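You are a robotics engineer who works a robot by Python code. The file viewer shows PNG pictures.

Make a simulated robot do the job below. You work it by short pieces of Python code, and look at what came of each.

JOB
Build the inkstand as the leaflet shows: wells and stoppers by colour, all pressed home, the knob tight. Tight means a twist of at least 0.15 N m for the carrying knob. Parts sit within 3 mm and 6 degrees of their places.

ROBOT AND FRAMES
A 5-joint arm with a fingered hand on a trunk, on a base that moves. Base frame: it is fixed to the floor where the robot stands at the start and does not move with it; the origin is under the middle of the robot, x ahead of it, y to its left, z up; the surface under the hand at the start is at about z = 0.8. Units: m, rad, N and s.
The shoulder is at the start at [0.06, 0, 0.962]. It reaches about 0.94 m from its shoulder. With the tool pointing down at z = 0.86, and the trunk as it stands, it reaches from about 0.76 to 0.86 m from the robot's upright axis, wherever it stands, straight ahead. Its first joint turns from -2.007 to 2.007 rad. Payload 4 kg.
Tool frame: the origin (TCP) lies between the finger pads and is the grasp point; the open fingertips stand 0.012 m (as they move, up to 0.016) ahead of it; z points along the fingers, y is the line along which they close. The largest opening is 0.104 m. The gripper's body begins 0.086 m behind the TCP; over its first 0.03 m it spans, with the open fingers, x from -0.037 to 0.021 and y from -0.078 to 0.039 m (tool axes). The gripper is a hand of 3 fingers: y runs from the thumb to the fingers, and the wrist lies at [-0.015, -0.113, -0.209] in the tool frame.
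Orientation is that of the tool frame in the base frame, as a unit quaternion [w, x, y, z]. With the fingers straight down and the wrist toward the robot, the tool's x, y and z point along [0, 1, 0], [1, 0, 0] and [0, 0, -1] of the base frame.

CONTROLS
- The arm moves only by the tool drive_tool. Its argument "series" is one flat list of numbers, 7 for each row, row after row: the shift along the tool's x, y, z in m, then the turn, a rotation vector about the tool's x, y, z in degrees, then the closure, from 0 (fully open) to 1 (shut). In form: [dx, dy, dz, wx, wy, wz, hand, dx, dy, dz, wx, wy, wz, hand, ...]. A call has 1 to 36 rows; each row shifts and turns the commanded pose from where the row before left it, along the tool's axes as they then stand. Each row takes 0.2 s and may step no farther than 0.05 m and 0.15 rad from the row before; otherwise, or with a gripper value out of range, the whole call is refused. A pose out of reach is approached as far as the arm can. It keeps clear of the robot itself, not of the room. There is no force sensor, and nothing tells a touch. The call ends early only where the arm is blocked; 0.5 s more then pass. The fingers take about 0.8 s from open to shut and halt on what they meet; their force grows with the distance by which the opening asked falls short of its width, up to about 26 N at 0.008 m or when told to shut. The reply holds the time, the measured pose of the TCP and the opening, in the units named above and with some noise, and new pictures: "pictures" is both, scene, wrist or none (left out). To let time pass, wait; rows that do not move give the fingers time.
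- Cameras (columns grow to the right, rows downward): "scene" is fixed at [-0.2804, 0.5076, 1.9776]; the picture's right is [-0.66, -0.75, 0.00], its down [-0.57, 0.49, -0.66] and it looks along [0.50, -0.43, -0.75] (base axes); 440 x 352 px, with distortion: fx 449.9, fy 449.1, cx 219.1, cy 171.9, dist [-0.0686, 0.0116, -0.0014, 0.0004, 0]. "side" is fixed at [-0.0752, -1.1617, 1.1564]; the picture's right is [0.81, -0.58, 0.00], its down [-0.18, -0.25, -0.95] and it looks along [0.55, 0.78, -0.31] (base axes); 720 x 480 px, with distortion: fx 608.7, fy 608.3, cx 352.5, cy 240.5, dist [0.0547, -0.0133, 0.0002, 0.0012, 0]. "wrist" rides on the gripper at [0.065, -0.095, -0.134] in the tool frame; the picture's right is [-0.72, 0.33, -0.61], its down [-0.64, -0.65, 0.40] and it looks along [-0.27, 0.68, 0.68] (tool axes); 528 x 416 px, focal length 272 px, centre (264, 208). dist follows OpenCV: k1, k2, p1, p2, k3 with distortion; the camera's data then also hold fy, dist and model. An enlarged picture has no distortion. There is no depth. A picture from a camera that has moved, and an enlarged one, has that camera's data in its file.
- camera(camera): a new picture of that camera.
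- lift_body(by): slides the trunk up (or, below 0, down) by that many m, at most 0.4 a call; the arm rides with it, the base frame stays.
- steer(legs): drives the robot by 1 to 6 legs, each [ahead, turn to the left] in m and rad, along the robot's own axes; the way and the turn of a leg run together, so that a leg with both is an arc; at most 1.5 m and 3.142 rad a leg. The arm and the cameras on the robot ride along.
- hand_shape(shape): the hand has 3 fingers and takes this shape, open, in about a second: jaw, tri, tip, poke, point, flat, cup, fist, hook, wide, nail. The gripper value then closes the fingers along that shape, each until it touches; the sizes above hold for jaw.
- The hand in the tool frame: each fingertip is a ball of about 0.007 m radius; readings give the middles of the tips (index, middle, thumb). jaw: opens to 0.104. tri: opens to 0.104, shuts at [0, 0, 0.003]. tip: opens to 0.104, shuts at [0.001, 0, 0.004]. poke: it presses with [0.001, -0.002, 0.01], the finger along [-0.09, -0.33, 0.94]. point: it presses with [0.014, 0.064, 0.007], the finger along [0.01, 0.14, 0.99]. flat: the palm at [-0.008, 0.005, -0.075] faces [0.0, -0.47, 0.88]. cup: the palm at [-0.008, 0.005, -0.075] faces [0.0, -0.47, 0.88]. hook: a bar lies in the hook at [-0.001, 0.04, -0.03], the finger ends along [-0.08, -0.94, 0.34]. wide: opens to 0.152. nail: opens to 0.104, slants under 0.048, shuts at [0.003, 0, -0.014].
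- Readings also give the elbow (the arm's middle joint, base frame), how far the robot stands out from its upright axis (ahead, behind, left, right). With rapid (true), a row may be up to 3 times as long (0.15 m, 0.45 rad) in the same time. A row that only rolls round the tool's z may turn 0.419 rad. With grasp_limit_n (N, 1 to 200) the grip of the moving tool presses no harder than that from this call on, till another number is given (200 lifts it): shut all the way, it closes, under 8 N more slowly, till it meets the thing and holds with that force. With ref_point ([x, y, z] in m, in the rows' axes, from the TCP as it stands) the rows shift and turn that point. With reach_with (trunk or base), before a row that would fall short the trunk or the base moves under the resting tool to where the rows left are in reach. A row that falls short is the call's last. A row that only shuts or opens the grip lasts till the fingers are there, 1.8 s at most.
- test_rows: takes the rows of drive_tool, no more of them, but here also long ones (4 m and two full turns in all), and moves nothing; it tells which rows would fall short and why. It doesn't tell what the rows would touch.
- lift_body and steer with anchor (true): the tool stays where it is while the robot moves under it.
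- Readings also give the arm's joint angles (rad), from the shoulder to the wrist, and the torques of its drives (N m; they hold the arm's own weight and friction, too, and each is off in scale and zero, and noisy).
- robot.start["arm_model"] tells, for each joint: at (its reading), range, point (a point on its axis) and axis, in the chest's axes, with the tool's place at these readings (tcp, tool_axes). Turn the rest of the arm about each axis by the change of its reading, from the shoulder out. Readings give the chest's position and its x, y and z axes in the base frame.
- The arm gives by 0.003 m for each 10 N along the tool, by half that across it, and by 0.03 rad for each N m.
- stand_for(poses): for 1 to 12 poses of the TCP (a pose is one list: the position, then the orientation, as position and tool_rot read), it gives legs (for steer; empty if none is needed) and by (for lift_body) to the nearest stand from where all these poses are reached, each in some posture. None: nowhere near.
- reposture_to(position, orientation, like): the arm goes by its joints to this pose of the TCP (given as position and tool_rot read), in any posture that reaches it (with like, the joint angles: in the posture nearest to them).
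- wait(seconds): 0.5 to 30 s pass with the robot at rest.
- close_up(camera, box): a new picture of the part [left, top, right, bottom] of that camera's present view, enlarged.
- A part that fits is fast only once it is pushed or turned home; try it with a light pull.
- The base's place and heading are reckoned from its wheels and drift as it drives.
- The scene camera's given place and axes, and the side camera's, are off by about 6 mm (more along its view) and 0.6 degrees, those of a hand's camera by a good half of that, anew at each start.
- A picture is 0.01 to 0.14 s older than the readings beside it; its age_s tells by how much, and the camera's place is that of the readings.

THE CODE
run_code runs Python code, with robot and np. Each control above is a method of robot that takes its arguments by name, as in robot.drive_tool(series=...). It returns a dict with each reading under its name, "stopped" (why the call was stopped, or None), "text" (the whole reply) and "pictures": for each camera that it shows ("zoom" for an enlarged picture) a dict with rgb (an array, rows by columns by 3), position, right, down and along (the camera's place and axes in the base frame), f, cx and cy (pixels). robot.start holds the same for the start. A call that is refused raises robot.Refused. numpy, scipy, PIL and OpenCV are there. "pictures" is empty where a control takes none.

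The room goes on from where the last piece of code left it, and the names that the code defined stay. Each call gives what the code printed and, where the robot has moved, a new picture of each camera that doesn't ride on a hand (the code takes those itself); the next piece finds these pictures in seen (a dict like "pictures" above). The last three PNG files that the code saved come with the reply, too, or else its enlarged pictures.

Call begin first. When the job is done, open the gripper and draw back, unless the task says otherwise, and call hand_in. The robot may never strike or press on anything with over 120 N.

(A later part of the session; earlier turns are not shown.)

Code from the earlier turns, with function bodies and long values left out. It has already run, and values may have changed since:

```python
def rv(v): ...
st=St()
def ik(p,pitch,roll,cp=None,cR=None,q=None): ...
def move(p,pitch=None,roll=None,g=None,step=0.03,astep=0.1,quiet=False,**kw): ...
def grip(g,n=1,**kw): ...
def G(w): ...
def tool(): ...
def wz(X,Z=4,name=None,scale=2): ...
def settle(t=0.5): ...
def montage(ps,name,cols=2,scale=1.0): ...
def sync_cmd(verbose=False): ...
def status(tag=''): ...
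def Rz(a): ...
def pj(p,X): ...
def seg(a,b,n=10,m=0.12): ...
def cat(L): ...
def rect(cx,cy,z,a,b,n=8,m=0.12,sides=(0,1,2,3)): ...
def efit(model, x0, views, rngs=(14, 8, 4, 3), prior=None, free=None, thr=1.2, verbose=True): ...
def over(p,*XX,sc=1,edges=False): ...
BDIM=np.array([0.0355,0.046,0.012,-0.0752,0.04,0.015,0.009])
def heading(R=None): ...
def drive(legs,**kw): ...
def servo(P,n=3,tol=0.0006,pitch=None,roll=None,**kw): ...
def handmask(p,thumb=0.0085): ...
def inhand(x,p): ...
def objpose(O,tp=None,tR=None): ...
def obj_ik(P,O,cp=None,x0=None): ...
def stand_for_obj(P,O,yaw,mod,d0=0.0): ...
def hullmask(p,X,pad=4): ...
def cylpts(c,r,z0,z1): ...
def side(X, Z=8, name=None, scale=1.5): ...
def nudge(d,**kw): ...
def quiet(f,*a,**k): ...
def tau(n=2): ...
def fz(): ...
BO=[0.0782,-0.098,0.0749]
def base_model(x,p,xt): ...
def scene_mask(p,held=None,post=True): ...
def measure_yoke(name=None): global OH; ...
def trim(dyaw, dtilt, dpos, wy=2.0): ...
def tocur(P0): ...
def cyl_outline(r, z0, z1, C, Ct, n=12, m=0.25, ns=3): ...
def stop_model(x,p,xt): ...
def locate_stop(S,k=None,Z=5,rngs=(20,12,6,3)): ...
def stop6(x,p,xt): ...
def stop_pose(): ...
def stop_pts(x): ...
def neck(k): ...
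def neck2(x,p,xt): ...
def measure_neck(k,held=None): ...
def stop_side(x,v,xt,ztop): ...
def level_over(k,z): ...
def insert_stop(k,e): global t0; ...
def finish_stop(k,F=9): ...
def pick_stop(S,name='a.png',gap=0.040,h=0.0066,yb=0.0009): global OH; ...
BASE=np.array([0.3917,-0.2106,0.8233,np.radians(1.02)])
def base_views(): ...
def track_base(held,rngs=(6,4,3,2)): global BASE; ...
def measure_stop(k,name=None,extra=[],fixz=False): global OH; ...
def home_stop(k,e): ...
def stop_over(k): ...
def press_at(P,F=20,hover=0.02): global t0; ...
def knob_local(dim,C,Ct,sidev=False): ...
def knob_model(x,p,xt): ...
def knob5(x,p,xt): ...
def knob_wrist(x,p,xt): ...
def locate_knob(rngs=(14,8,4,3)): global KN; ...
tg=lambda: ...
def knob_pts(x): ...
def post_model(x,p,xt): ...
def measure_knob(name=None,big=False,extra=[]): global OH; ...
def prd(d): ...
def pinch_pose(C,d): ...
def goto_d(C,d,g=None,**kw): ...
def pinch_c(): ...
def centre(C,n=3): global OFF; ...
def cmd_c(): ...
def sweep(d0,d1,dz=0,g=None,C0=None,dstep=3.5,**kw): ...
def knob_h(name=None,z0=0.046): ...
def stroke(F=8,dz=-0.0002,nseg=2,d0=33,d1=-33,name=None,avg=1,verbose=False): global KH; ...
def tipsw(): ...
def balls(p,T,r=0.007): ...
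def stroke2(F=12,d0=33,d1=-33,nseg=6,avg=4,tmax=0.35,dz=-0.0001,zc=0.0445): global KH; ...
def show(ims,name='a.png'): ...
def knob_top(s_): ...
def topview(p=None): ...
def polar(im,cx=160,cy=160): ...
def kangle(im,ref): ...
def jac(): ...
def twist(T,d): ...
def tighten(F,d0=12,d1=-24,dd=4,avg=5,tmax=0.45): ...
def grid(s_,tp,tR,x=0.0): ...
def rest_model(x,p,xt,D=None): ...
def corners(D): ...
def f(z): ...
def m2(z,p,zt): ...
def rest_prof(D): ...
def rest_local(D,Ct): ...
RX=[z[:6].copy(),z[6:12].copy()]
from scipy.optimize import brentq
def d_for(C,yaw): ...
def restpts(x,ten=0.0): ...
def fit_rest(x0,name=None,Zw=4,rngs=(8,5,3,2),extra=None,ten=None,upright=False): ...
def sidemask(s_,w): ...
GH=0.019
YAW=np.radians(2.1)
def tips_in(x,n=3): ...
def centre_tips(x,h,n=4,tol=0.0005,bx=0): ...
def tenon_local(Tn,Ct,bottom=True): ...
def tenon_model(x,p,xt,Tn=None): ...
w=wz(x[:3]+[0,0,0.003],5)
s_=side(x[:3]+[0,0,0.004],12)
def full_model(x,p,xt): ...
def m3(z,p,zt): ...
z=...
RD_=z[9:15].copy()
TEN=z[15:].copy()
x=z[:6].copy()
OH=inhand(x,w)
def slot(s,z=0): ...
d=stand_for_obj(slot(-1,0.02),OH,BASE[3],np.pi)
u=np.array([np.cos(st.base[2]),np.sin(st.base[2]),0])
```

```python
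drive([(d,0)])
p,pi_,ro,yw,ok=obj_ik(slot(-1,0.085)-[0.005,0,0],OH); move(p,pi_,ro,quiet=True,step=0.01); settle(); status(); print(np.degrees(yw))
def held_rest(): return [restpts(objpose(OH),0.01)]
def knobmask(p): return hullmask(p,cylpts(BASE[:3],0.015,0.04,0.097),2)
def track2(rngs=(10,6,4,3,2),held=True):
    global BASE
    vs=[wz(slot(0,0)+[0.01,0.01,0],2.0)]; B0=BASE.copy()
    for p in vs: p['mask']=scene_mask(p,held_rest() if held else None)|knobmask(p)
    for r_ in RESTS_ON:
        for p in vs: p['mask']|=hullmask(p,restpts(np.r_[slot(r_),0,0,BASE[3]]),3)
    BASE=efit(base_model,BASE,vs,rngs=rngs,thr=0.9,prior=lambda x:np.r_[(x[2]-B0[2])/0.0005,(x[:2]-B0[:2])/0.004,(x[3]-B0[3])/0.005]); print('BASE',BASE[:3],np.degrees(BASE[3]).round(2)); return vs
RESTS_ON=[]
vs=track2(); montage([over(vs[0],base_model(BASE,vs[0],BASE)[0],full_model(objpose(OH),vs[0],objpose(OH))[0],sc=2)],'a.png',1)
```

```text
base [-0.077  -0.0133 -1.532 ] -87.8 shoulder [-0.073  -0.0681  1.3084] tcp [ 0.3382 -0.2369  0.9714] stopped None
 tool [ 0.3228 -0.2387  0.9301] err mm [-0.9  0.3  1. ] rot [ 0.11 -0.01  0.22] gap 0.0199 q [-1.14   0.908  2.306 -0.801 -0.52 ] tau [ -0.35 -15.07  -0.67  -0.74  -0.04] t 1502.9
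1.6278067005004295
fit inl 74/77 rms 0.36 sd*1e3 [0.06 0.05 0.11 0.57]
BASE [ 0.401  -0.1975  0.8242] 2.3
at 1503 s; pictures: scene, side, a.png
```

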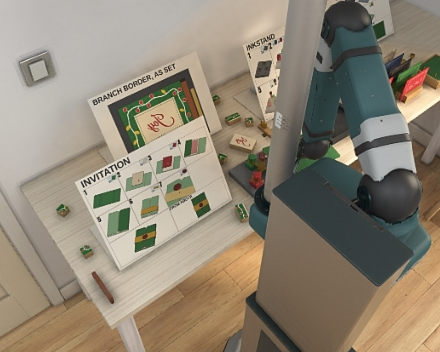

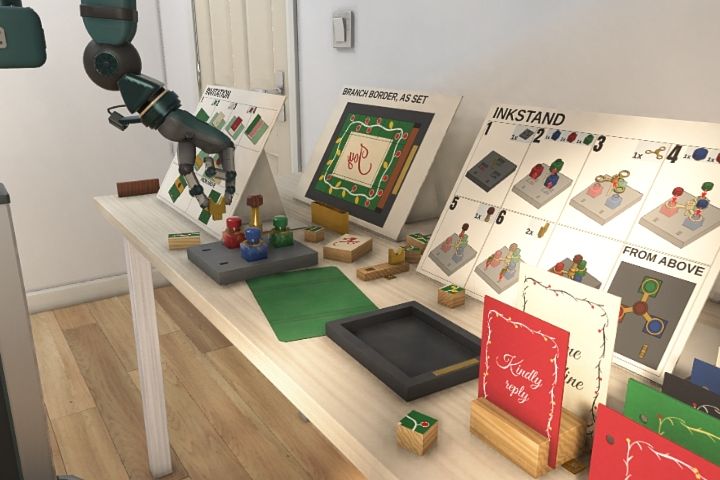

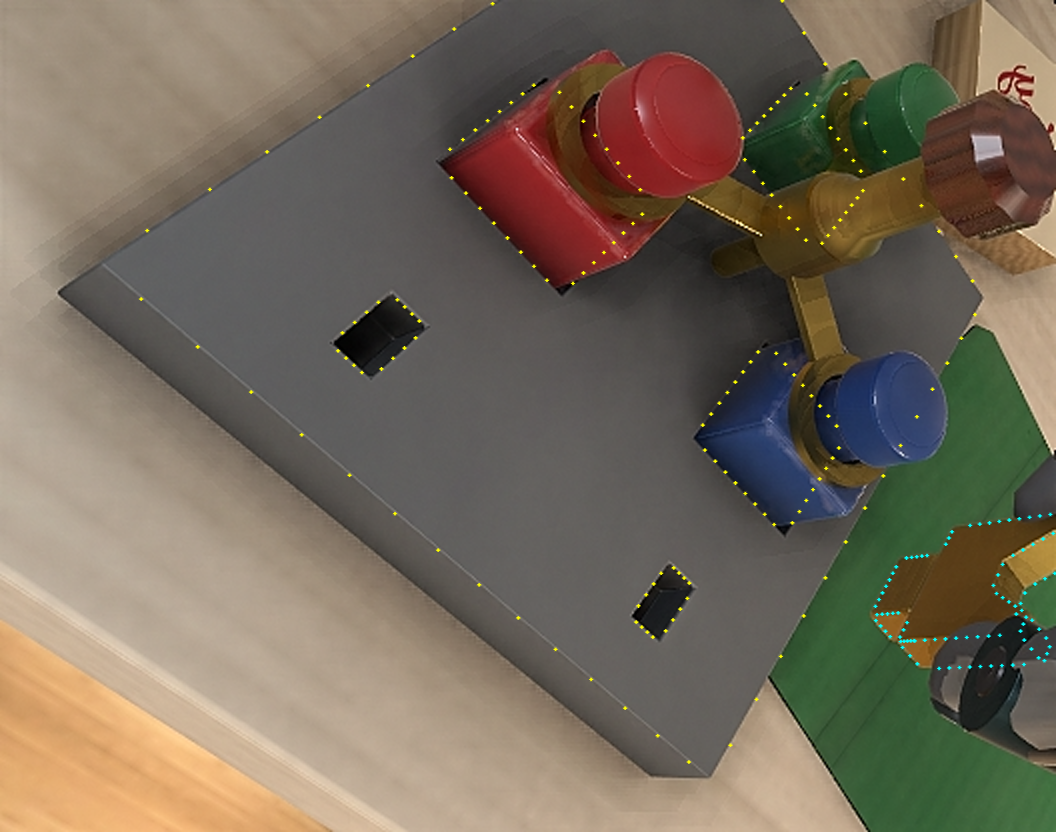

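```python
def obj_servo(P,n=3,step=0.008):
    p,pi_,ro,yw,ok=obj_ik(P,OH); assert ok; move(p,pi_,ro,quiet=True,step=step); settle()
    for i in range(n):
        e=P-objpose(OH)[:3]
        if np.linalg.norm(e)<0.0007: break
        nudge(np.clip(e,-0.003,0.003)*0.8)
def slot_rim(s):
    X,T=rect(BDIM[3],s*BDIM[4],0,BDIM[5],BDIM[6],7,0.12); R=Rz(BASE[3]); return X@R.T+BASE[:3],T@R.T
def keep(p,XT,hulls):
    mk=np.zeros(p['rgb'].shape[:2],np.uint8)
    for H_ in hulls: mk|=hullmask(p,H_,3)
    uv=np.round(pj(p,XT[0])).astype(int); H,W=mk.shape
    ok=(uv[:,0]>=0)&(uv[:,0]<W)&(uv[:,1]>=0)&(uv[:,1]<H); ok[ok]=mk[uv[ok,1],uv[ok,0]]==0
    return XT[0][ok],XT[1][ok]
def tenpts(x):
    P=np.array([(a*TEN[0]/2,b*TEN[1]/2,c) for a in(-1,1) for b in(-1,1) for c in(-TEN[2],0)]); return P@rv(x[3:6]).T+x[:3]
def measure_rest(s,name=None,x0=None,rngs=(10,7,5,3,2),update=True):
    global OH
    x0=objpose(OH) if x0 is None else x0
    mid=(x0[:3]+slot(s))/2+[0,0,0.008]
    w=wz(mid,3.6); w['mask']=handmask(w); s_=side(mid,10); s_['mask']=sidemask(s_,w)
    # camera corrections from the slot rims
    cs=[]
    for p in (w,s_):
        hul=[restpts(x0),tenpts(x0)]+[restpts(np.r_[slot(r_),0,0,BASE[3]]) for r_ in RESTS_ON]
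        XT=keep(p,cat([slot_rim(1),slot_rim(-1),[a@Rz(BASE[3]).T+(BASE[:3] if k==0 else 0) for k,a in enumerate(cat([seg((BO[1],-BO[2],0),(BO[1],BO[2],0),20,0.03),seg((BO[1],-BO[2],0),(0,-BO[2],0),10,0.05)]))]]),hul)
        c=quiet(efit,lambda c,v,ct:(XT[0]+c,XT[1]),np.zeros(3),[p],rngs=(10,6,4,3,2) if p is w else (5,3,2),thr=0.8,prior=lambda c:c/0.001)
        p['position']=p['position']-c; cs.append(c); p['XT']=XT[0]
    x1=x0.copy(); x1[:3]-=cs[0]
    def mdl(x,p,xt):
        X,T=full_model(x,p,xt); Xt=full_model(xt,p,xt)[0]; k=Xt[:,2]>BASE[2]+0.0005
        return X[k],T[k]
    x=efit(mdl,x1,[w,s_],rngs=rngs,thr=0.9)
    if update:
        xx=x.copy(); xx[:3]+=cs[0]; OH=inhand(xx,w)
    R=rv(x[3:6]); Rb=Rz(BASE[3]); e=Rb.T@(x[:3]-R[:,2]*TEN[2]-slot(s)); u=Rb.T@R[:,2]; yw=np.arctan2(R[1,0],R[0,0])-BASE[3]
    print('REST tenon tip mm',(e*1e3).round(2),'tilt',np.degrees(u[:2]).round(2),'yaw',np.degrees(yw).round(2),'in hand',(OH[0]*1e3).round(1),'camcorr',(np.array(cs)*1e3).round(1).tolist(),st.gap)
    if name: montage([over(w,mdl(x,w,x)[0],w['XT']),over(s_,mdl(x,s_,x)[0],s_['XT'])[:,96:624]],name,2,1.3)
    return Rb@e,Rb@u,yw
obj_servo(slot(-1,0.04)-[0.002,0,0]); obj_servo(slot(-1,0.019)-[0.001,0,0],step=0.005)
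e,u_,yw=measure_rest(-1,'a.png'); b=side(slot(-1,0.035)+[0.015,0,0],6,'b.png')
```

```text
fit inl 93/108 rms 0.71 sd*1e3 [0.03 0.05 0.05 3.8  2.19 4.81]
REST tenon tip mm [-3.45  3.55 11.9 ] tilt [ 1.02 -0.95] yaw -1.74 in hand [ 6.2 -2.1 21.1] camcorr [[1.8, -2.0, -2.5], [0.4, -0.5, -0.1]] 0.02
at 1510 s; pictures: scene, side, a.png, b.png
```

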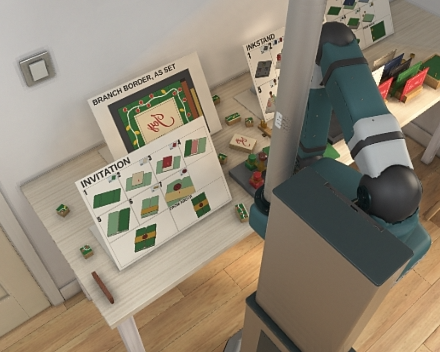

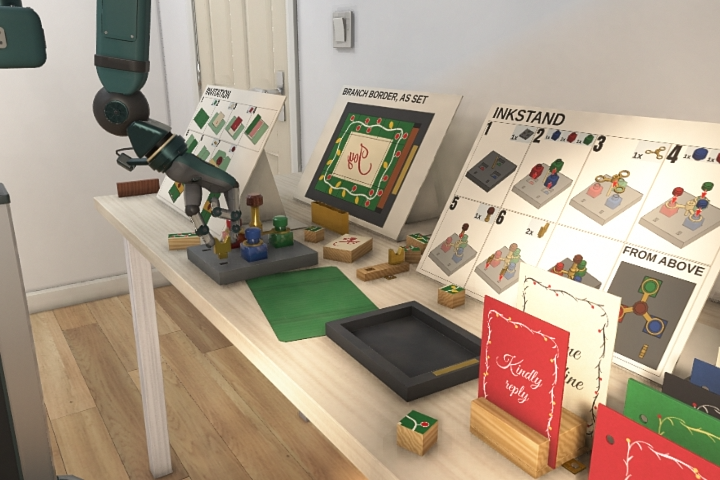

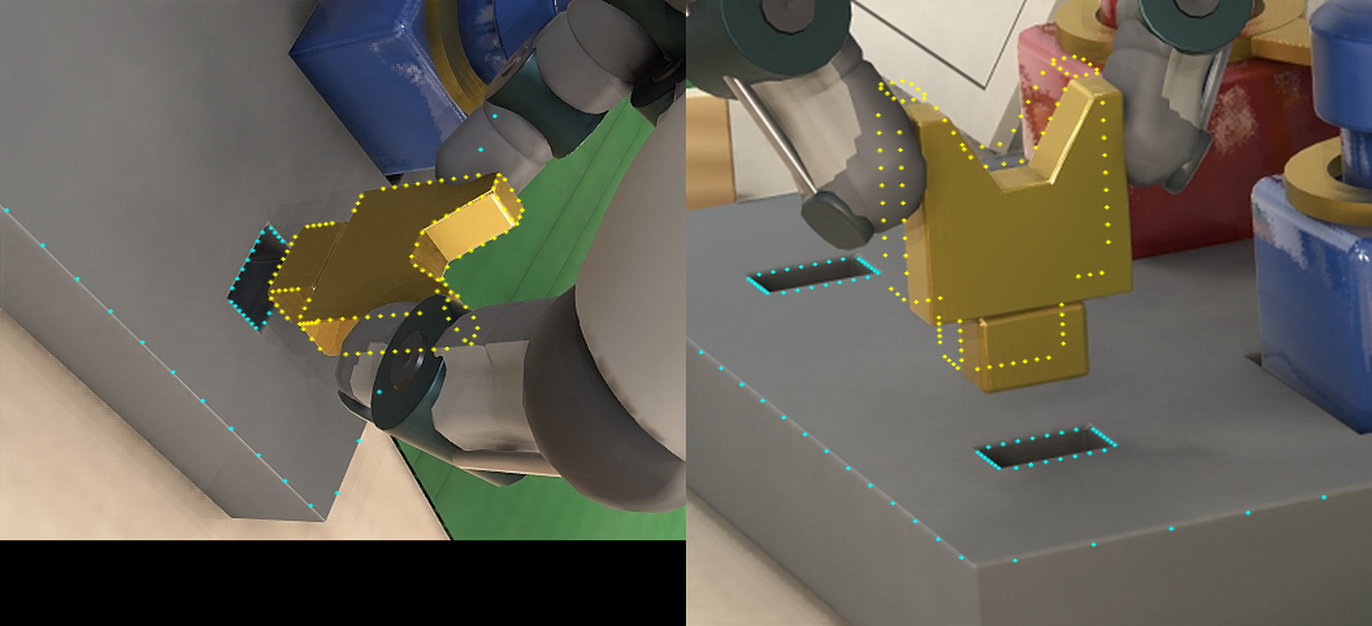

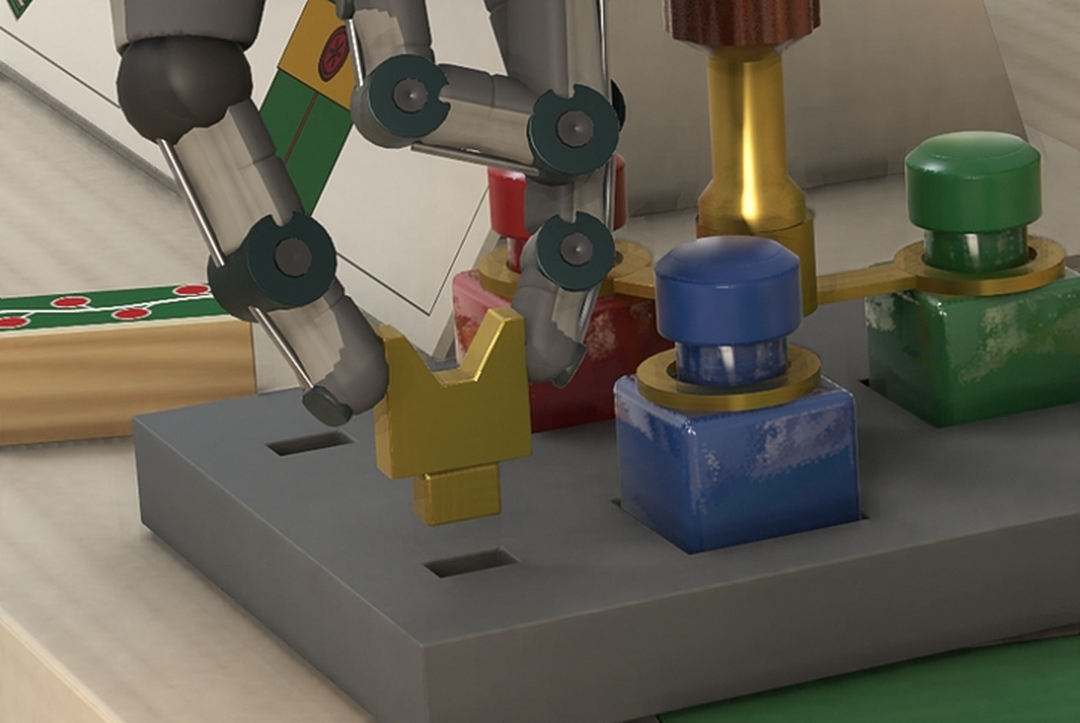

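```python
def measure_rest(s,name=None,x0=None,rngs=(10,7,5,3,2),update=True):
    global OH
    x0=objpose(OH) if x0 is None else x0
    mid=(x0[:3]+slot(s))/2+[0,0,0.008]
    w=wz(mid,3.6); w['mask']=handmask(w); s_=side(mid,10); s_['mask']=sidemask(s_,w)
    cs=[]
    for p in (w,s_):
        hul=[restpts(x0),tenpts(x0)]+[restpts(np.r_[slot(r_),0,0,BASE[3]]) for r_ in RESTS_ON]
        XT=keep(p,slot_rim(s),hul); v=slot(s)-p['position']; v/=np.linalg.norm(v)
        if len(XT[0])>=8 and np.linalg.svd(XT[1])[1][1]>1.3:
            c=quiet(efit,lambda c,v,ct:(XT[0]+c,XT[1]),np.zeros(3),[p],rngs=(10,6,4,3,2) if p is w else (5,3,2),thr=0.8,prior=lambda c:np.r_[c/0.002,c@v/0.00002])
        elif p is w:
            XT=keep(p,cat([slot_rim(1),slot_rim(-1),[a@Rz(BASE[3]).T+(BASE[:3] if k==0 else 0) for k,a in enumerate(seg((BO[1],-BO[2],0),(BO[1],BO[2],0),20,0.03))]]),hul)
            c=quiet(efit,lambda c,v,ct:(XT[0]+c,XT[1]),CS[0],[p],rngs=(6,4,3,2),thr=0.8,prior=lambda c:np.r_[(c-CS[0])/0.001,c@v/0.00002]); print('(no rim in wrist)')
        else: c=CS[1]
        p['position']=p['position']-c; cs.append(c); p['XT']=XT[0]
    CS[:]=cs
    x1=x0.copy(); x1[:3]-=cs[0]
    def mdl(x,p,xt):
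        X,T=full_model(x,p,xt); Xt=full_model(xt,p,xt)[0]; k=Xt[:,2]>BASE[2]+0.0005
        return X[k],T[k]
    x=efit(mdl,x1,[w,s_],rngs=rngs,thr=0.9)
    if update:
        xx=x.copy(); xx[:3]+=cs[0]; OH=inhand(xx,w)
    R=rv(x[3:6]); Rb=Rz(BASE[3]); e=Rb.T@(x[:3]-R[:,2]*TEN[2]-slot(s)); u=Rb.T@R[:,2]; yw=np.arctan2(R[1,0],R[0,0])-BASE[3]
    print('REST tenon tip mm',(e*1e3).round(2),'tilt',np.degrees(u[:2]).round(2),'yaw',np.degrees(yw).round(2),'in hand',(OH[0]*1e3).round(1),'camcorr',(np.array(cs)*1e3).round(1).tolist(),st.gap)
    if name: montage([over(w,mdl(x,w,x)[0],w['XT']),over(s_,mdl(x,s_,x)[0],s_['XT'])[:,96:624]],name,2,1.3)
    return Rb@e,Rb@u,yw
CS=[np.zeros(3),np.zeros(3)]
e,u_,yw=measure_rest(-1,'a.png',rngs=(14,10,7,5,3,2))
```

```text
fit inl 136/149 rms 0.64 sd*1e3 [0.03 0.04 0.02 2.98 1.44 3.69]
REST tenon tip mm [-1.44  1.31  9.15] tilt [ 0.76 -0.54] yaw -1.61 in hand [ 6.  -1.8 21.3] camcorr [[-0.0, -0.1, 0.1], [0.3, -0.1, 0.1]] 0.02
at 1510 s; pictures: a.png
```

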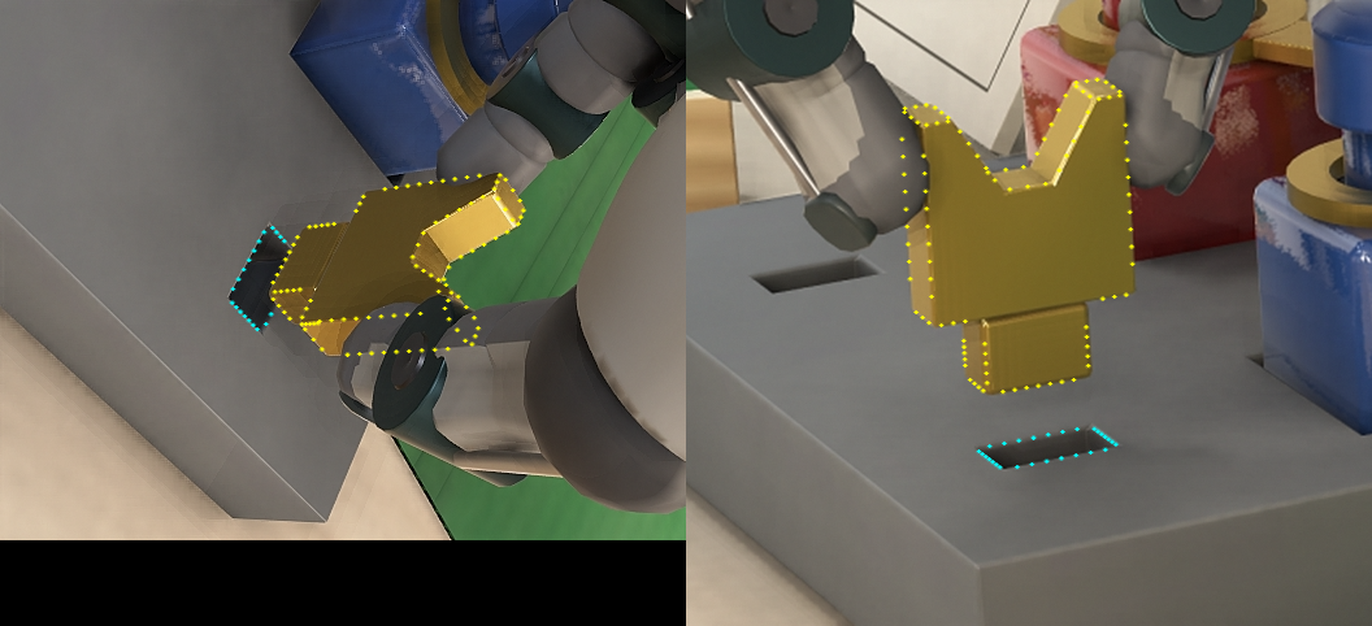

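```python
trim(-yw,-u_[:2],np.array([-e[0],-e[1],-0.004]),wy=1.0)
e,u_,yw=measure_rest(-1)
nudge([-e[0]*0.9,-e[1]*0.9,0.0018-e[2]],step=0.002)
e,u_,yw=measure_rest(-1,'a.png')
```

```text
TRIM left deg [-0.56  0.28  0.66] [137.28 -31.21]
fit inl 125/143 rms 0.67 sd*1e3 [0.04 0.04 0.02 3.02 1.93 3.62]
REST tenon tip mm [-0.33 -0.05  5.21] tilt [0.16 0.54] yaw 0.15 in hand [ 5.7 -1.3 22.1] camcorr [[0.3, -0.2, 0.4], [0.3, -0.1, 0.1]] 0.02
fit inl 129/141 rms 0.67 sd*1e3 [0.05 0.04 0.03 3.17 2.14 3.72]
REST tenon tip mm [-0.11 -0.21  2.05] tilt [0.36 0.63] yaw -0.2 in hand [ 5.9 -1.6 21.6] camcorr [[-0.2, -0.1, -0.1], [0.3, -0.1, 0.1]] 0.02
at 1513 s; pictures: scene, side, a.png
```

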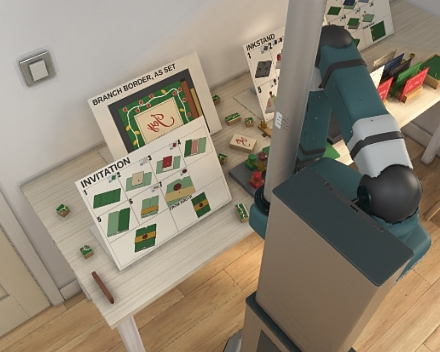

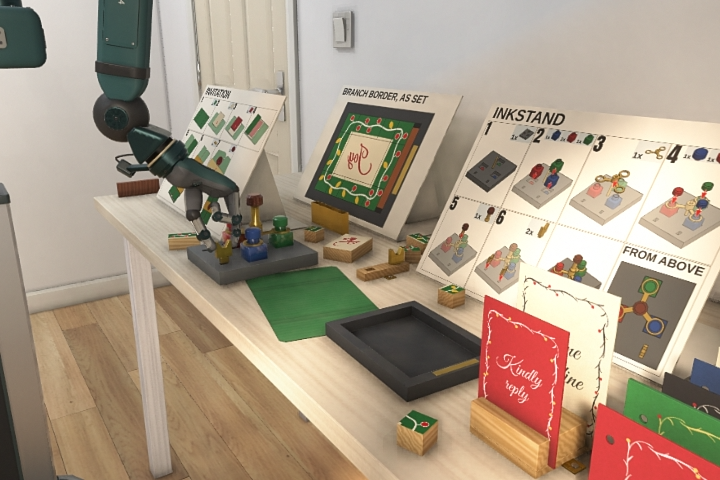

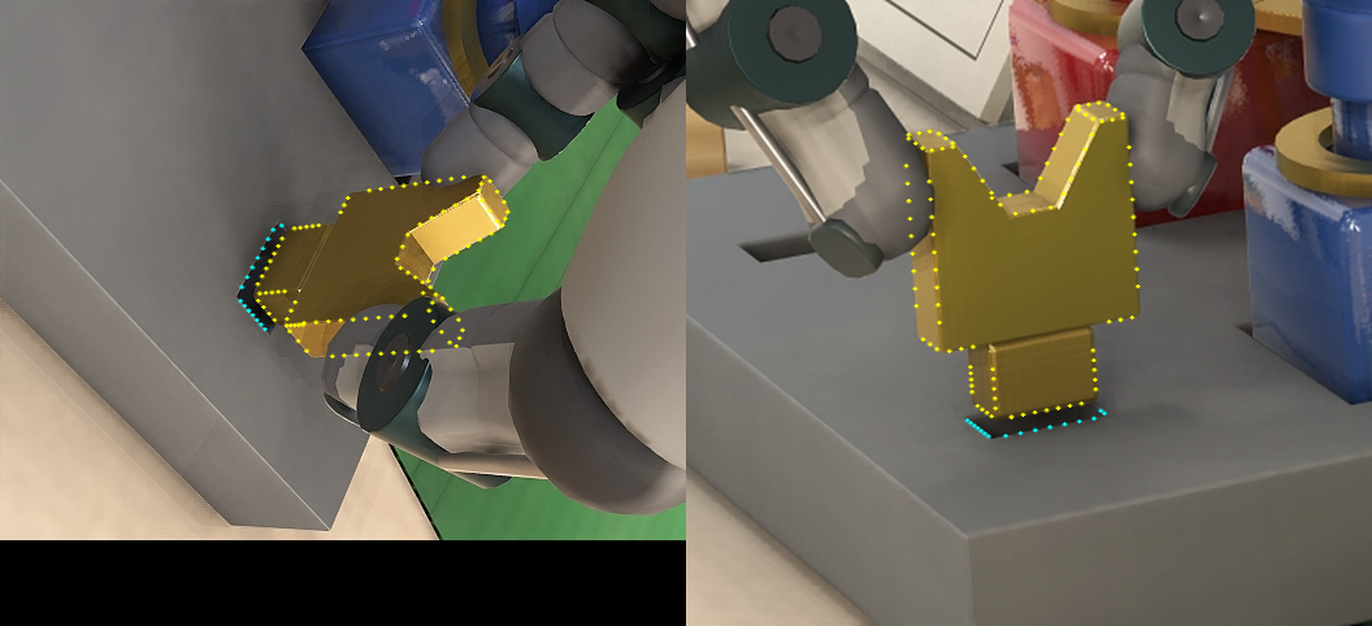

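```python
t0=tau(3)
for i in range(4):
    nudge([np.clip(-e[0]*0.5,-0.0004,0.0004),np.clip(-e[1]*0.5,-0.0004,0.0004),-0.002],step=0.001); f_=fz(); print('fz',round(f_,1))
    e,u_,yw=measure_rest(-1,'a.png')
    if f_>5 or np.abs(u_[:2]).max()>0.06: break
b=side(slot(-1,0.03)+[0.015,0,0],6,'b.png')
```

```text
fz -1.0
(no rim in wrist)
fit inl 106/123 rms 0.79 sd*1e3 [0.04 0.07 0.04 5.43 2.12 5.04]
REST tenon tip mm [-0.78 -0.17 -0.36] tilt [0.48 0.24] yaw 0.56 in hand [ 5.9 -1.6 21.2] camcorr [[0.1, -0.2, 0.2], [0.3, -0.1, 0.1]] 0.02
fz -0.3
(no rim in wrist)
fit inl 106/117 rms 0.77 sd*1e3 [0.04 0.07 0.04 5.2  2.51 5.25]
REST tenon tip mm [-0.3  -1.03 -2.05] tilt [0.1  0.45] yaw 0.25 in hand [ 5.8 -1.4 21.5] camcorr [[0.5, -0.1, 0.5], [0.3, -0.1, 0.1]] 0.02
fz -0.2
(no rim in wrist)
fit inl 81/104 rms 0.71 sd*1e3 [0.04 0.09 0.04 6.76 2.36 5.68]
REST tenon tip mm [ 0.08 -0.21 -4.08] tilt [0.12 2.78] yaw -0.87 in hand [ 5.5 -1.6 21.5] camcorr [[0.0, -0.1, 0.1], [0.3, -0.1, 0.1]] 0.0202
fz -0.1
(no rim in wrist)
fit inl 89/96 rms 0.66 sd*1e3 [0.05 0.07 0.04 4.79 2.44 3.38]
REST tenon tip mm [-0.19 -0.22 -6.4 ] tilt [0.37 0.43] yaw -1.08 in hand [ 5.5 -1.7 21.7] camcorr [[0.2, -0.1, 0.2], [0.3, -0.1, 0.1]] 0.0197
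at 1520 s; pictures: scene, side, a.png, b.png
```

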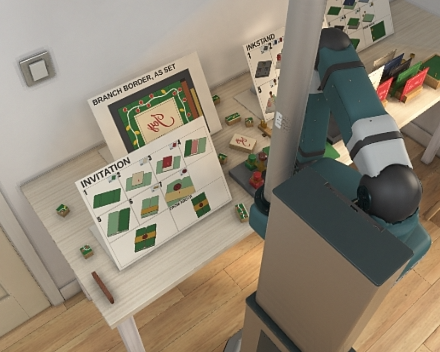

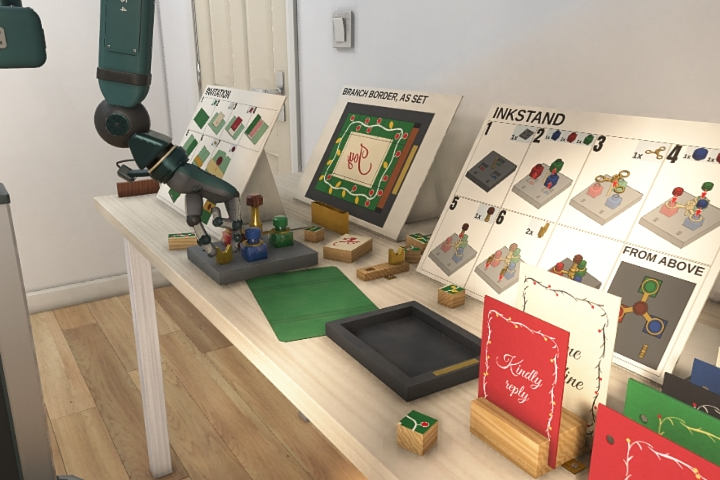

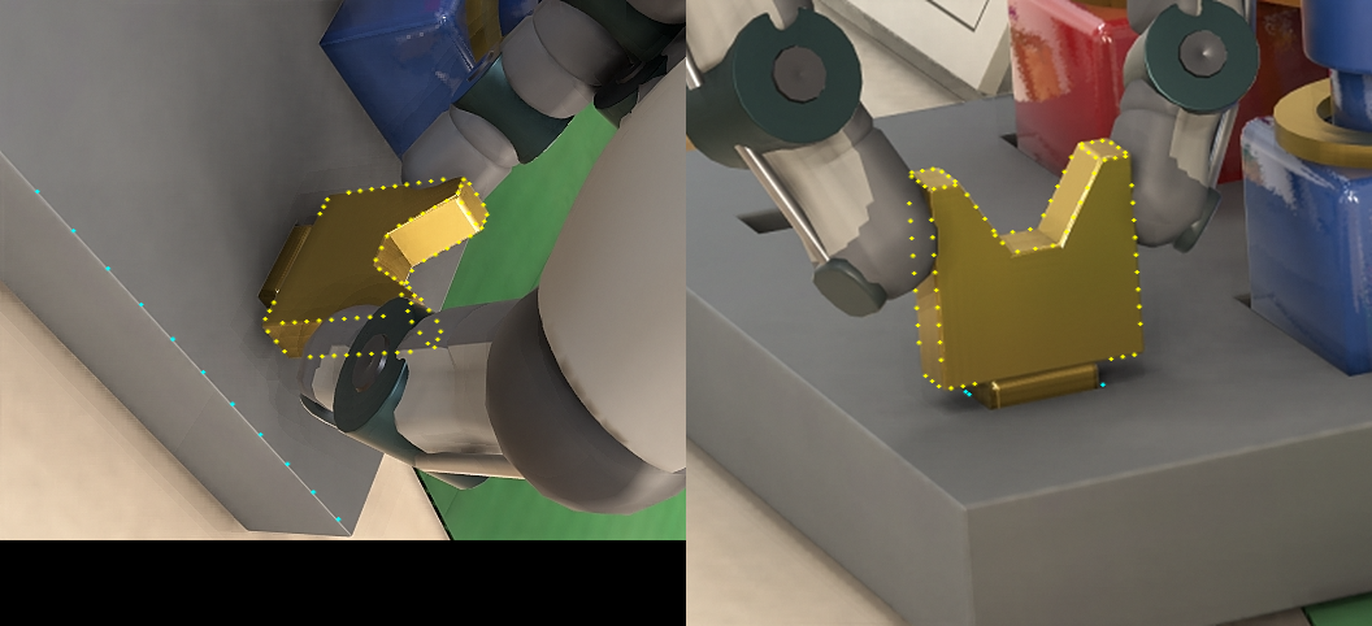

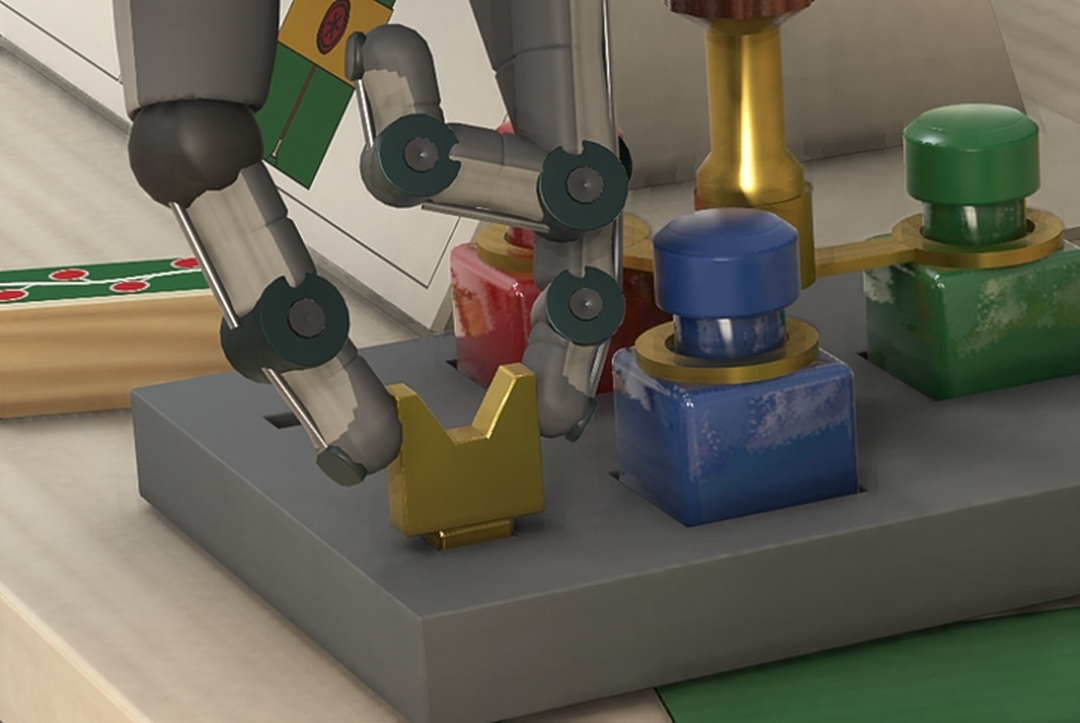

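```python
grip(1.0,grasp_limit_n=14)
for i in range(8):
    nudge([0,0,-0.001],step=0.001); settle(); f_=fz(); print('fz',round(f_,1),'tool err',((tool()[0]-st.pc)*1e3).round(1))
    e,u_,yw=quiet(measure_rest,-1,'a.png'); print('   tip',(e*1e3).round(2),np.degrees(u_[:2]).round(1),(OH[0]*1e3).round(1))
    if f_>7 or np.abs(u_[:2]).max()>0.08: break
b=side(slot(-1,0.01),16,'b.png')
```

```text
grip 1.0 gap 0.0197 tips [[0.0007, 0.016, 0.0045], [-0.0082, -0.0031, -0.0587], [-0.0003, -0.0195, 0.0028]]
fz -1.2 tool err [-0.7  0.6  1.2]
REST tenon tip mm [-0.13 -0.59 -6.48] tilt [-0.13  0.94] yaw 0.56 in hand [ 5.1 -2.1 21.8] camcorr [[0.5, -0.1, 0.4], [0.3, -0.1, 0.1]] 0.0191
   tip [-0.11 -0.6  -6.48] [-0.2  0.9] [ 5.1 -2.1 21.8]
fz -1.7 tool err [-0.3  0.5  0.5]
REST tenon tip mm [-0.31 -0.66 -7.68] tilt [0.32 1.51] yaw 0.68 in hand [ 5.1 -2.6 21.3] camcorr [[0.4, -0.1, 0.4], [0.3, -0.1, 0.1]] 0.0191
   tip [-0.28 -0.67 -7.68] [0.3 1.5] [ 5.1 -2.6 21.3]
fz -0.8 tool err [-0.7  0.4 -0. ]
REST tenon tip mm [-0.22 -0.34 -9.09] tilt [0.13 1.75] yaw 0.14 in hand [ 5.4 -2.4 21.2] camcorr [[0.2, -0.1, 0.2], [0.3, -0.1, 0.1]] 0.0196
   tip [-0.21 -0.35 -9.09] [0.1 1.8] [ 5.4 -2.4 21.2]
fz 1.5 tool err [-1.3  0.2  0.8]
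REST tenon tip mm [-0.33 -0.19 -9.25] tilt [ 0.21 -0.34] yaw 0.37 in hand [ 5.5 -2.  21.4] camcorr [[-0.0, -0.1, 0.1], [0.3, -0.1, 0.1]] 0.0196
   tip [-0.33 -0.2  -9.25] [ 0.2 -0.3] [ 5.5 -2.  21.4]
fz 4.2 tool err [-1.5  0.7  1.2]
REST tenon tip mm [-0.04 -0.13 -9.33] tilt [-0.23 -0.41] yaw 1.17 in hand [ 4.9 -1.8 21.2] camcorr [[-0.2, -0.1, -0.0], [0.3, -0.1, 0.1]] 0.0196
   tip [-0.03 -0.13 -9.33] [-0.2 -0.4] [ 4.9 -1.8 21.2]
fz 5.2 tool err [-1.4  0.7  2.3]
REST tenon tip mm [-0.29 -0.11 -9.16] tilt [ 0.11 -0.5 ] yaw 0.41 in hand [ 4.9 -1.9 20.9] camcorr [[-0.0, -0.1, 0.1], [0.3, -0.1, 0.1]] 0.0196
   tip [-0.29 -0.12 -9.16] [ 0.1 -0.5] [ 4.9 -1.9 20.9]
fz 8.3 tool err [0.1 0.3 2.8]
REST tenon tip mm [-0.45 -0.36 -9.35] tilt [0.46 0.57] yaw -0.01 in hand [ 4.9 -2.5 19.7] camcorr [[1.1, -0.0, 0.9], [0.3, -0.1, 0.1]] 0.0181
   tip [-0.44 -0.38 -9.35] [0.4 0.6] [ 4.9 -2.5 19.7]
at 1533 s; pictures: scene, side, a.png, b.png
```

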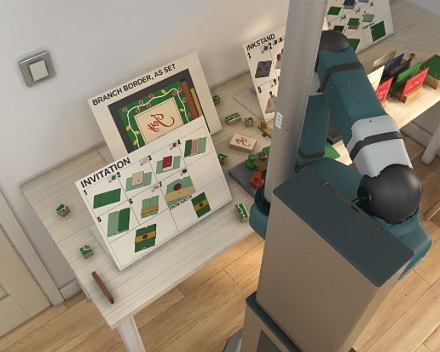

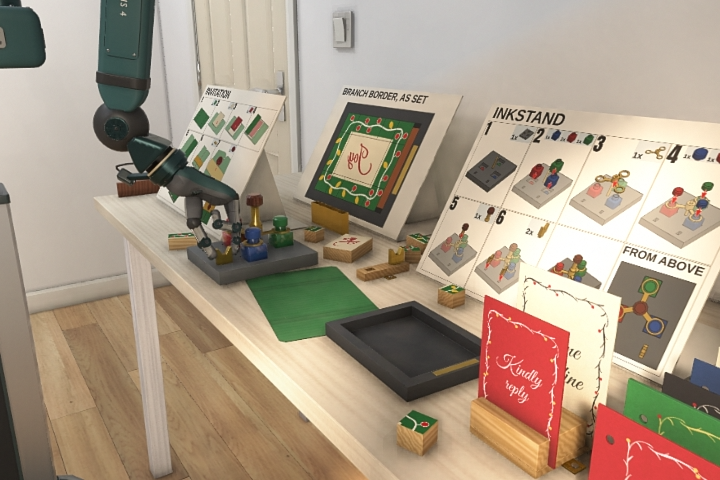

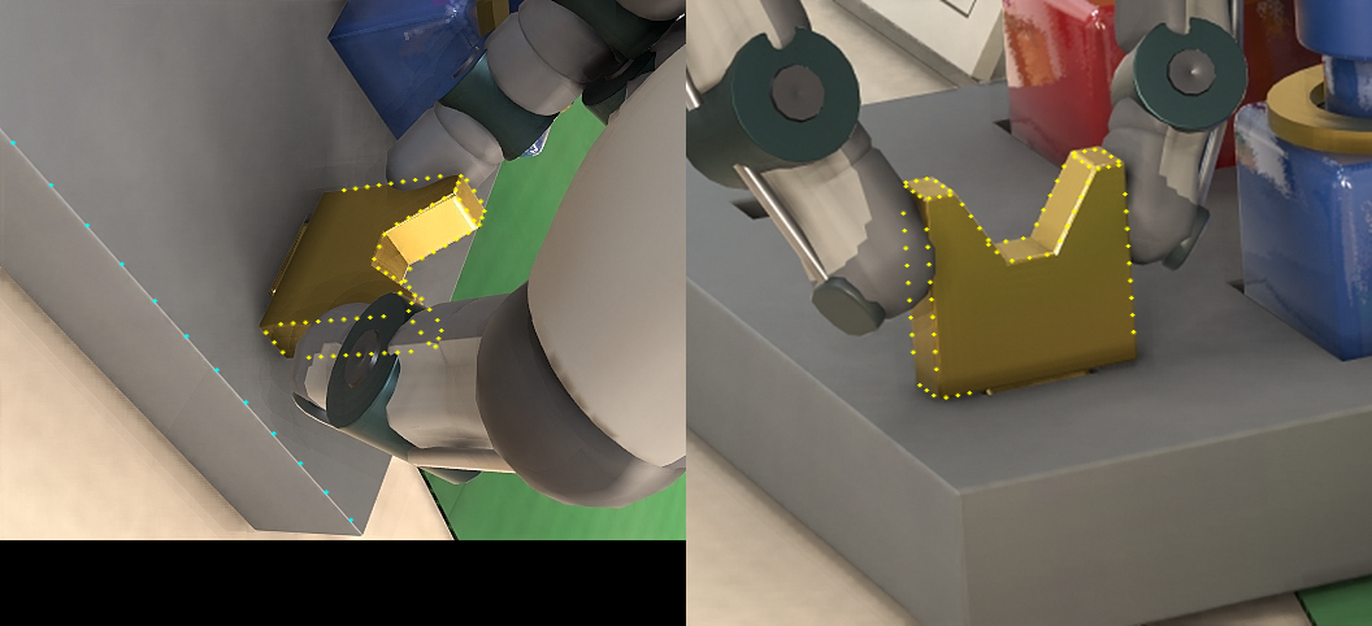

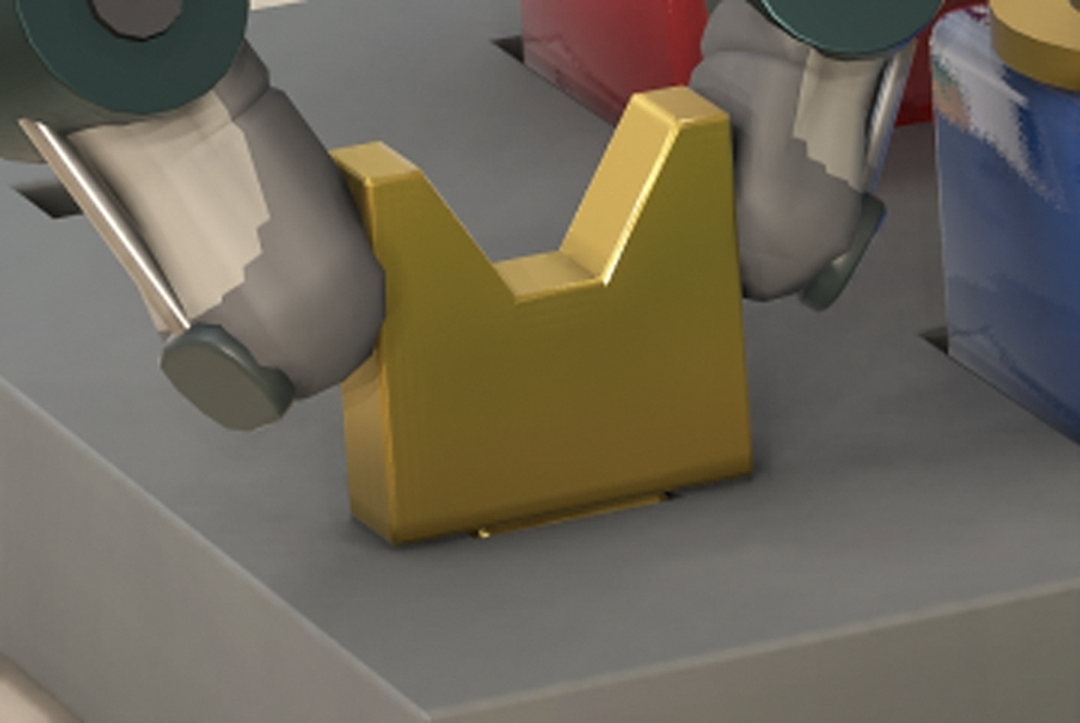

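```python
def rest_side(s,x0=None):
    x0=np.r_[slot(s,0.0004),0,0,BASE[3]] if x0 is None else x0
    s_=side(slot(s,0.012),12); tp,tR=tool(); s_['mask']=sidemask(s_,dict(tips=st.tips,tp=tp,tR=tR)); s_['position']=s_['position']-CS[1]
    x=quiet(efit,rest_model,x0,[s_],rngs=(12,8,5,3,2),thr=0.9,prior=lambda x:np.r_[(x[:2]-x0[:2])/0.0003,(x[3:]-x0[3:])/0.01])
    return (Rz(BASE[3]).T@(x[:3]-slot(s))*1e3).round(2),np.degrees(x[3:]-[0,0,BASE[3]]).round(1)
print(rest_side(-1))
nudge([0,0,0.002],step=0.001); grip(1.0,grasp_limit_n=5); print(round(fz(),1),rest_side(-1))
for i in range(4):
    nudge([0,0,0.001],step=0.001); settle(); r_=rest_side(-1); print('fz',round(fz(),1),r_,st.gap,((pinch_c()-slot(-1))*1e3).round(1))
    if r_[0][2]>1.3 or fz()<-4: break
b=side(slot(-1,0.01),16,'b.png')
```

```text
(array([-0.1 , -0.04,  0.53]), array([-0.1,  0.1, -0.1]))
grip 1.0 gap 0.0187 tips [[0.0002, 0.0163, 0.0041], [-0.0082, -0.0031, -0.0587], [-0.0007, -0.0202, 0.0035]]
4.4 (array([-0.09, -0.03,  0.55]), array([ 1.1, -0.1,  0.6]))
fz 2.5 (array([-0.07, -0.05,  0.51]), array([-0.3, -0. , -0.1])) 0.0228 [ 1.9  1.6 19. ]
fz -1.5 (array([-0.06, -0.05,  0.5 ]), array([-0.5, -0. , -0.1])) 0.0228 [ 1.7  1.3 18.2]
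fz -3.5 (array([-0.08, -0.05,  0.52]), array([-0.3,  0. , -0.1])) 0.0213 [ 1.5  1.  19.2]
fz -3.3 (array([-0.09, -0.04,  0.53]), array([-0.3,  0.1, -0.1])) 0.0207 [ 1.5  1.2 19.3]
at 1541 s; pictures: scene, side, b.png
```

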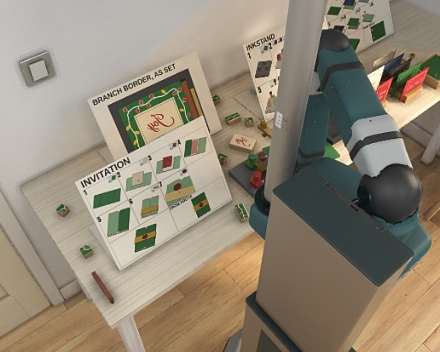

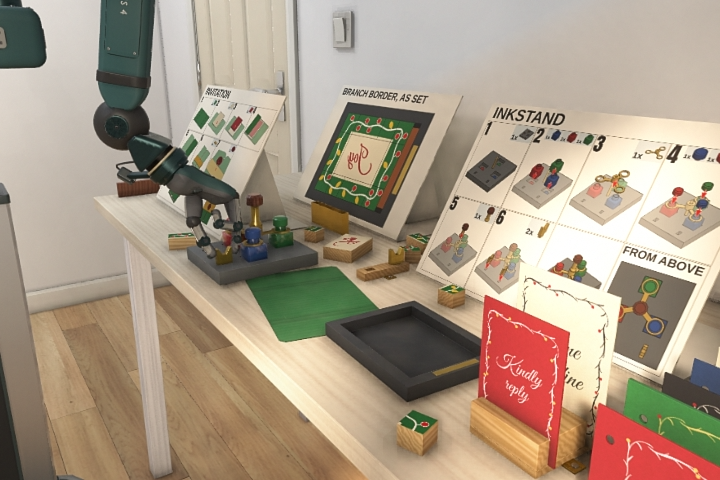

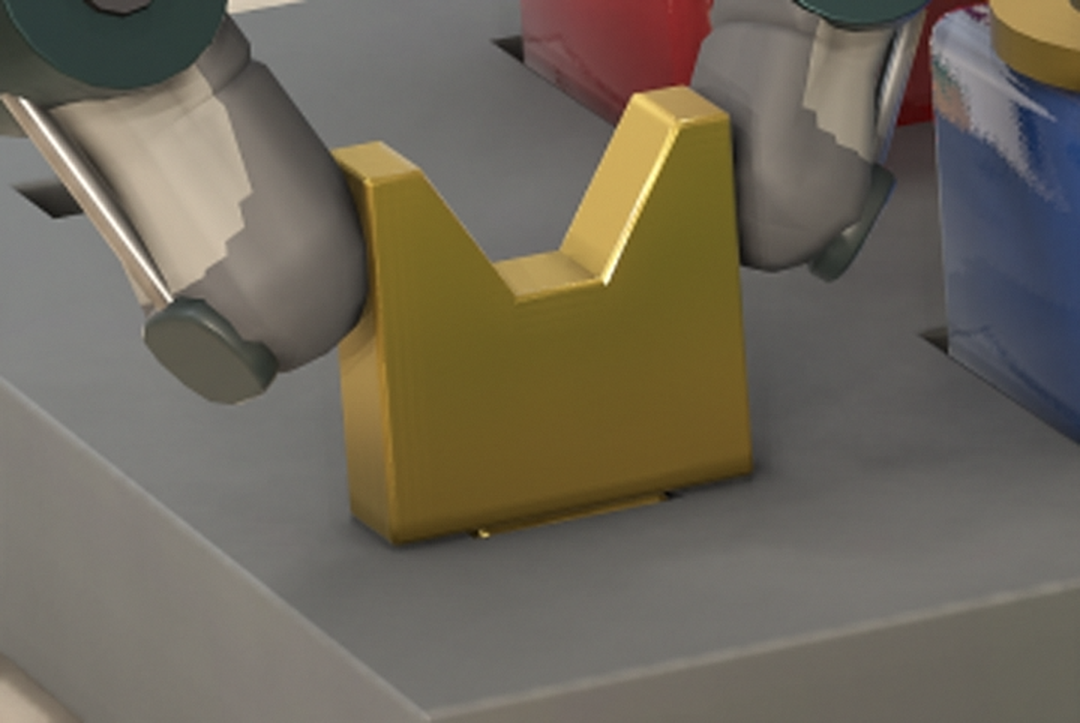

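```python
nudge([-0.001,0,-0.001]); grip(G(0.031),grasp_limit_n=9)
nudge([-0.001,0,0.012],step=0.004); nudge([-0.002,0,0.03],step=0.008); nudge([0,0,0.08],step=0.02)
RESTS_ON=[-1]; print(rest_side(-1)); status()
Cf=RX[1][:3]+[0,0,GH]
# stand for a lean of about 24 degrees at the far rest
u=np.array([np.cos(st.base[2]),np.sin(st.base[2]),0]); pi_,ro=prd(24)
dd=brentq(lambda d: heading(ik(Cf,pi_,ro,cp=st.cp+u*d)[1])-YAW,-0.1,0.2); print(dd)
drive([(dd,0)]); move([0.33,-0.25,0.98],quiet=True); settle()
B0=BASE.copy(); vs=track2(held=False); RX[1][:2]+=BASE[:2]-B0[:2]
move([0.36,-0.31,0.99],pi_,ro,G(0.033),quiet=True); move([0.55,-0.355,0.97],quiet=True); settle()
servo([0.565,-0.358,0.91]); settle()
w=wz(RX[1][:3]+[0.01,-0.01,0.01],2.5); montage([over(w,rest_model(RX[1],w,RX[1])[0],sc=2)],'a.png',1)
s_=side(RX[1][:3]+[0.01,0,0.04],4.5); montage([over(s_,rest_model(RX[1],s_,RX[1])[0],sc=2)],'b.png',1)
```

```text
grip 0.7019230769230769 gap 0.0316 tips [[-0.0004, 0.0231, 0.0038], [-0.0089, -0.0036, -0.0477], [0.0004, -0.0224, 0.003]]
(array([-0.11, -0.04,  0.49]), array([0.8, 0.2, 1.5]))
 tool [ 0.3255 -0.2369  0.9707] err mm [-0.4  1.8  0.8] rot [-0.03 -0.26  0.02] gap 0.0316 q [-1.147  0.773  2.374 -0.756 -0.543] tau [ -0.71 -13.15  -1.53  -0.69  -0.08] t 1548.8
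0.023567788688687075
base [-0.0739 -0.0352 -1.525 ] -87.4 shoulder [-0.0729 -0.0928  1.3082] tcp [ 0.3256 -0.2598  0.9716] stopped None
fit inl 83/87 rms 0.56 sd*1e3 [0.11 0.11 0.23 1.11]
BASE [ 0.4015 -0.1976  0.8237] 2.22
servo left mm [-1.6 -0.1 -1.5] tool [ 0.5666 -0.3579  0.9115] head 1.89
at 1558 s; pictures: scene, side, a.png, b.png
```

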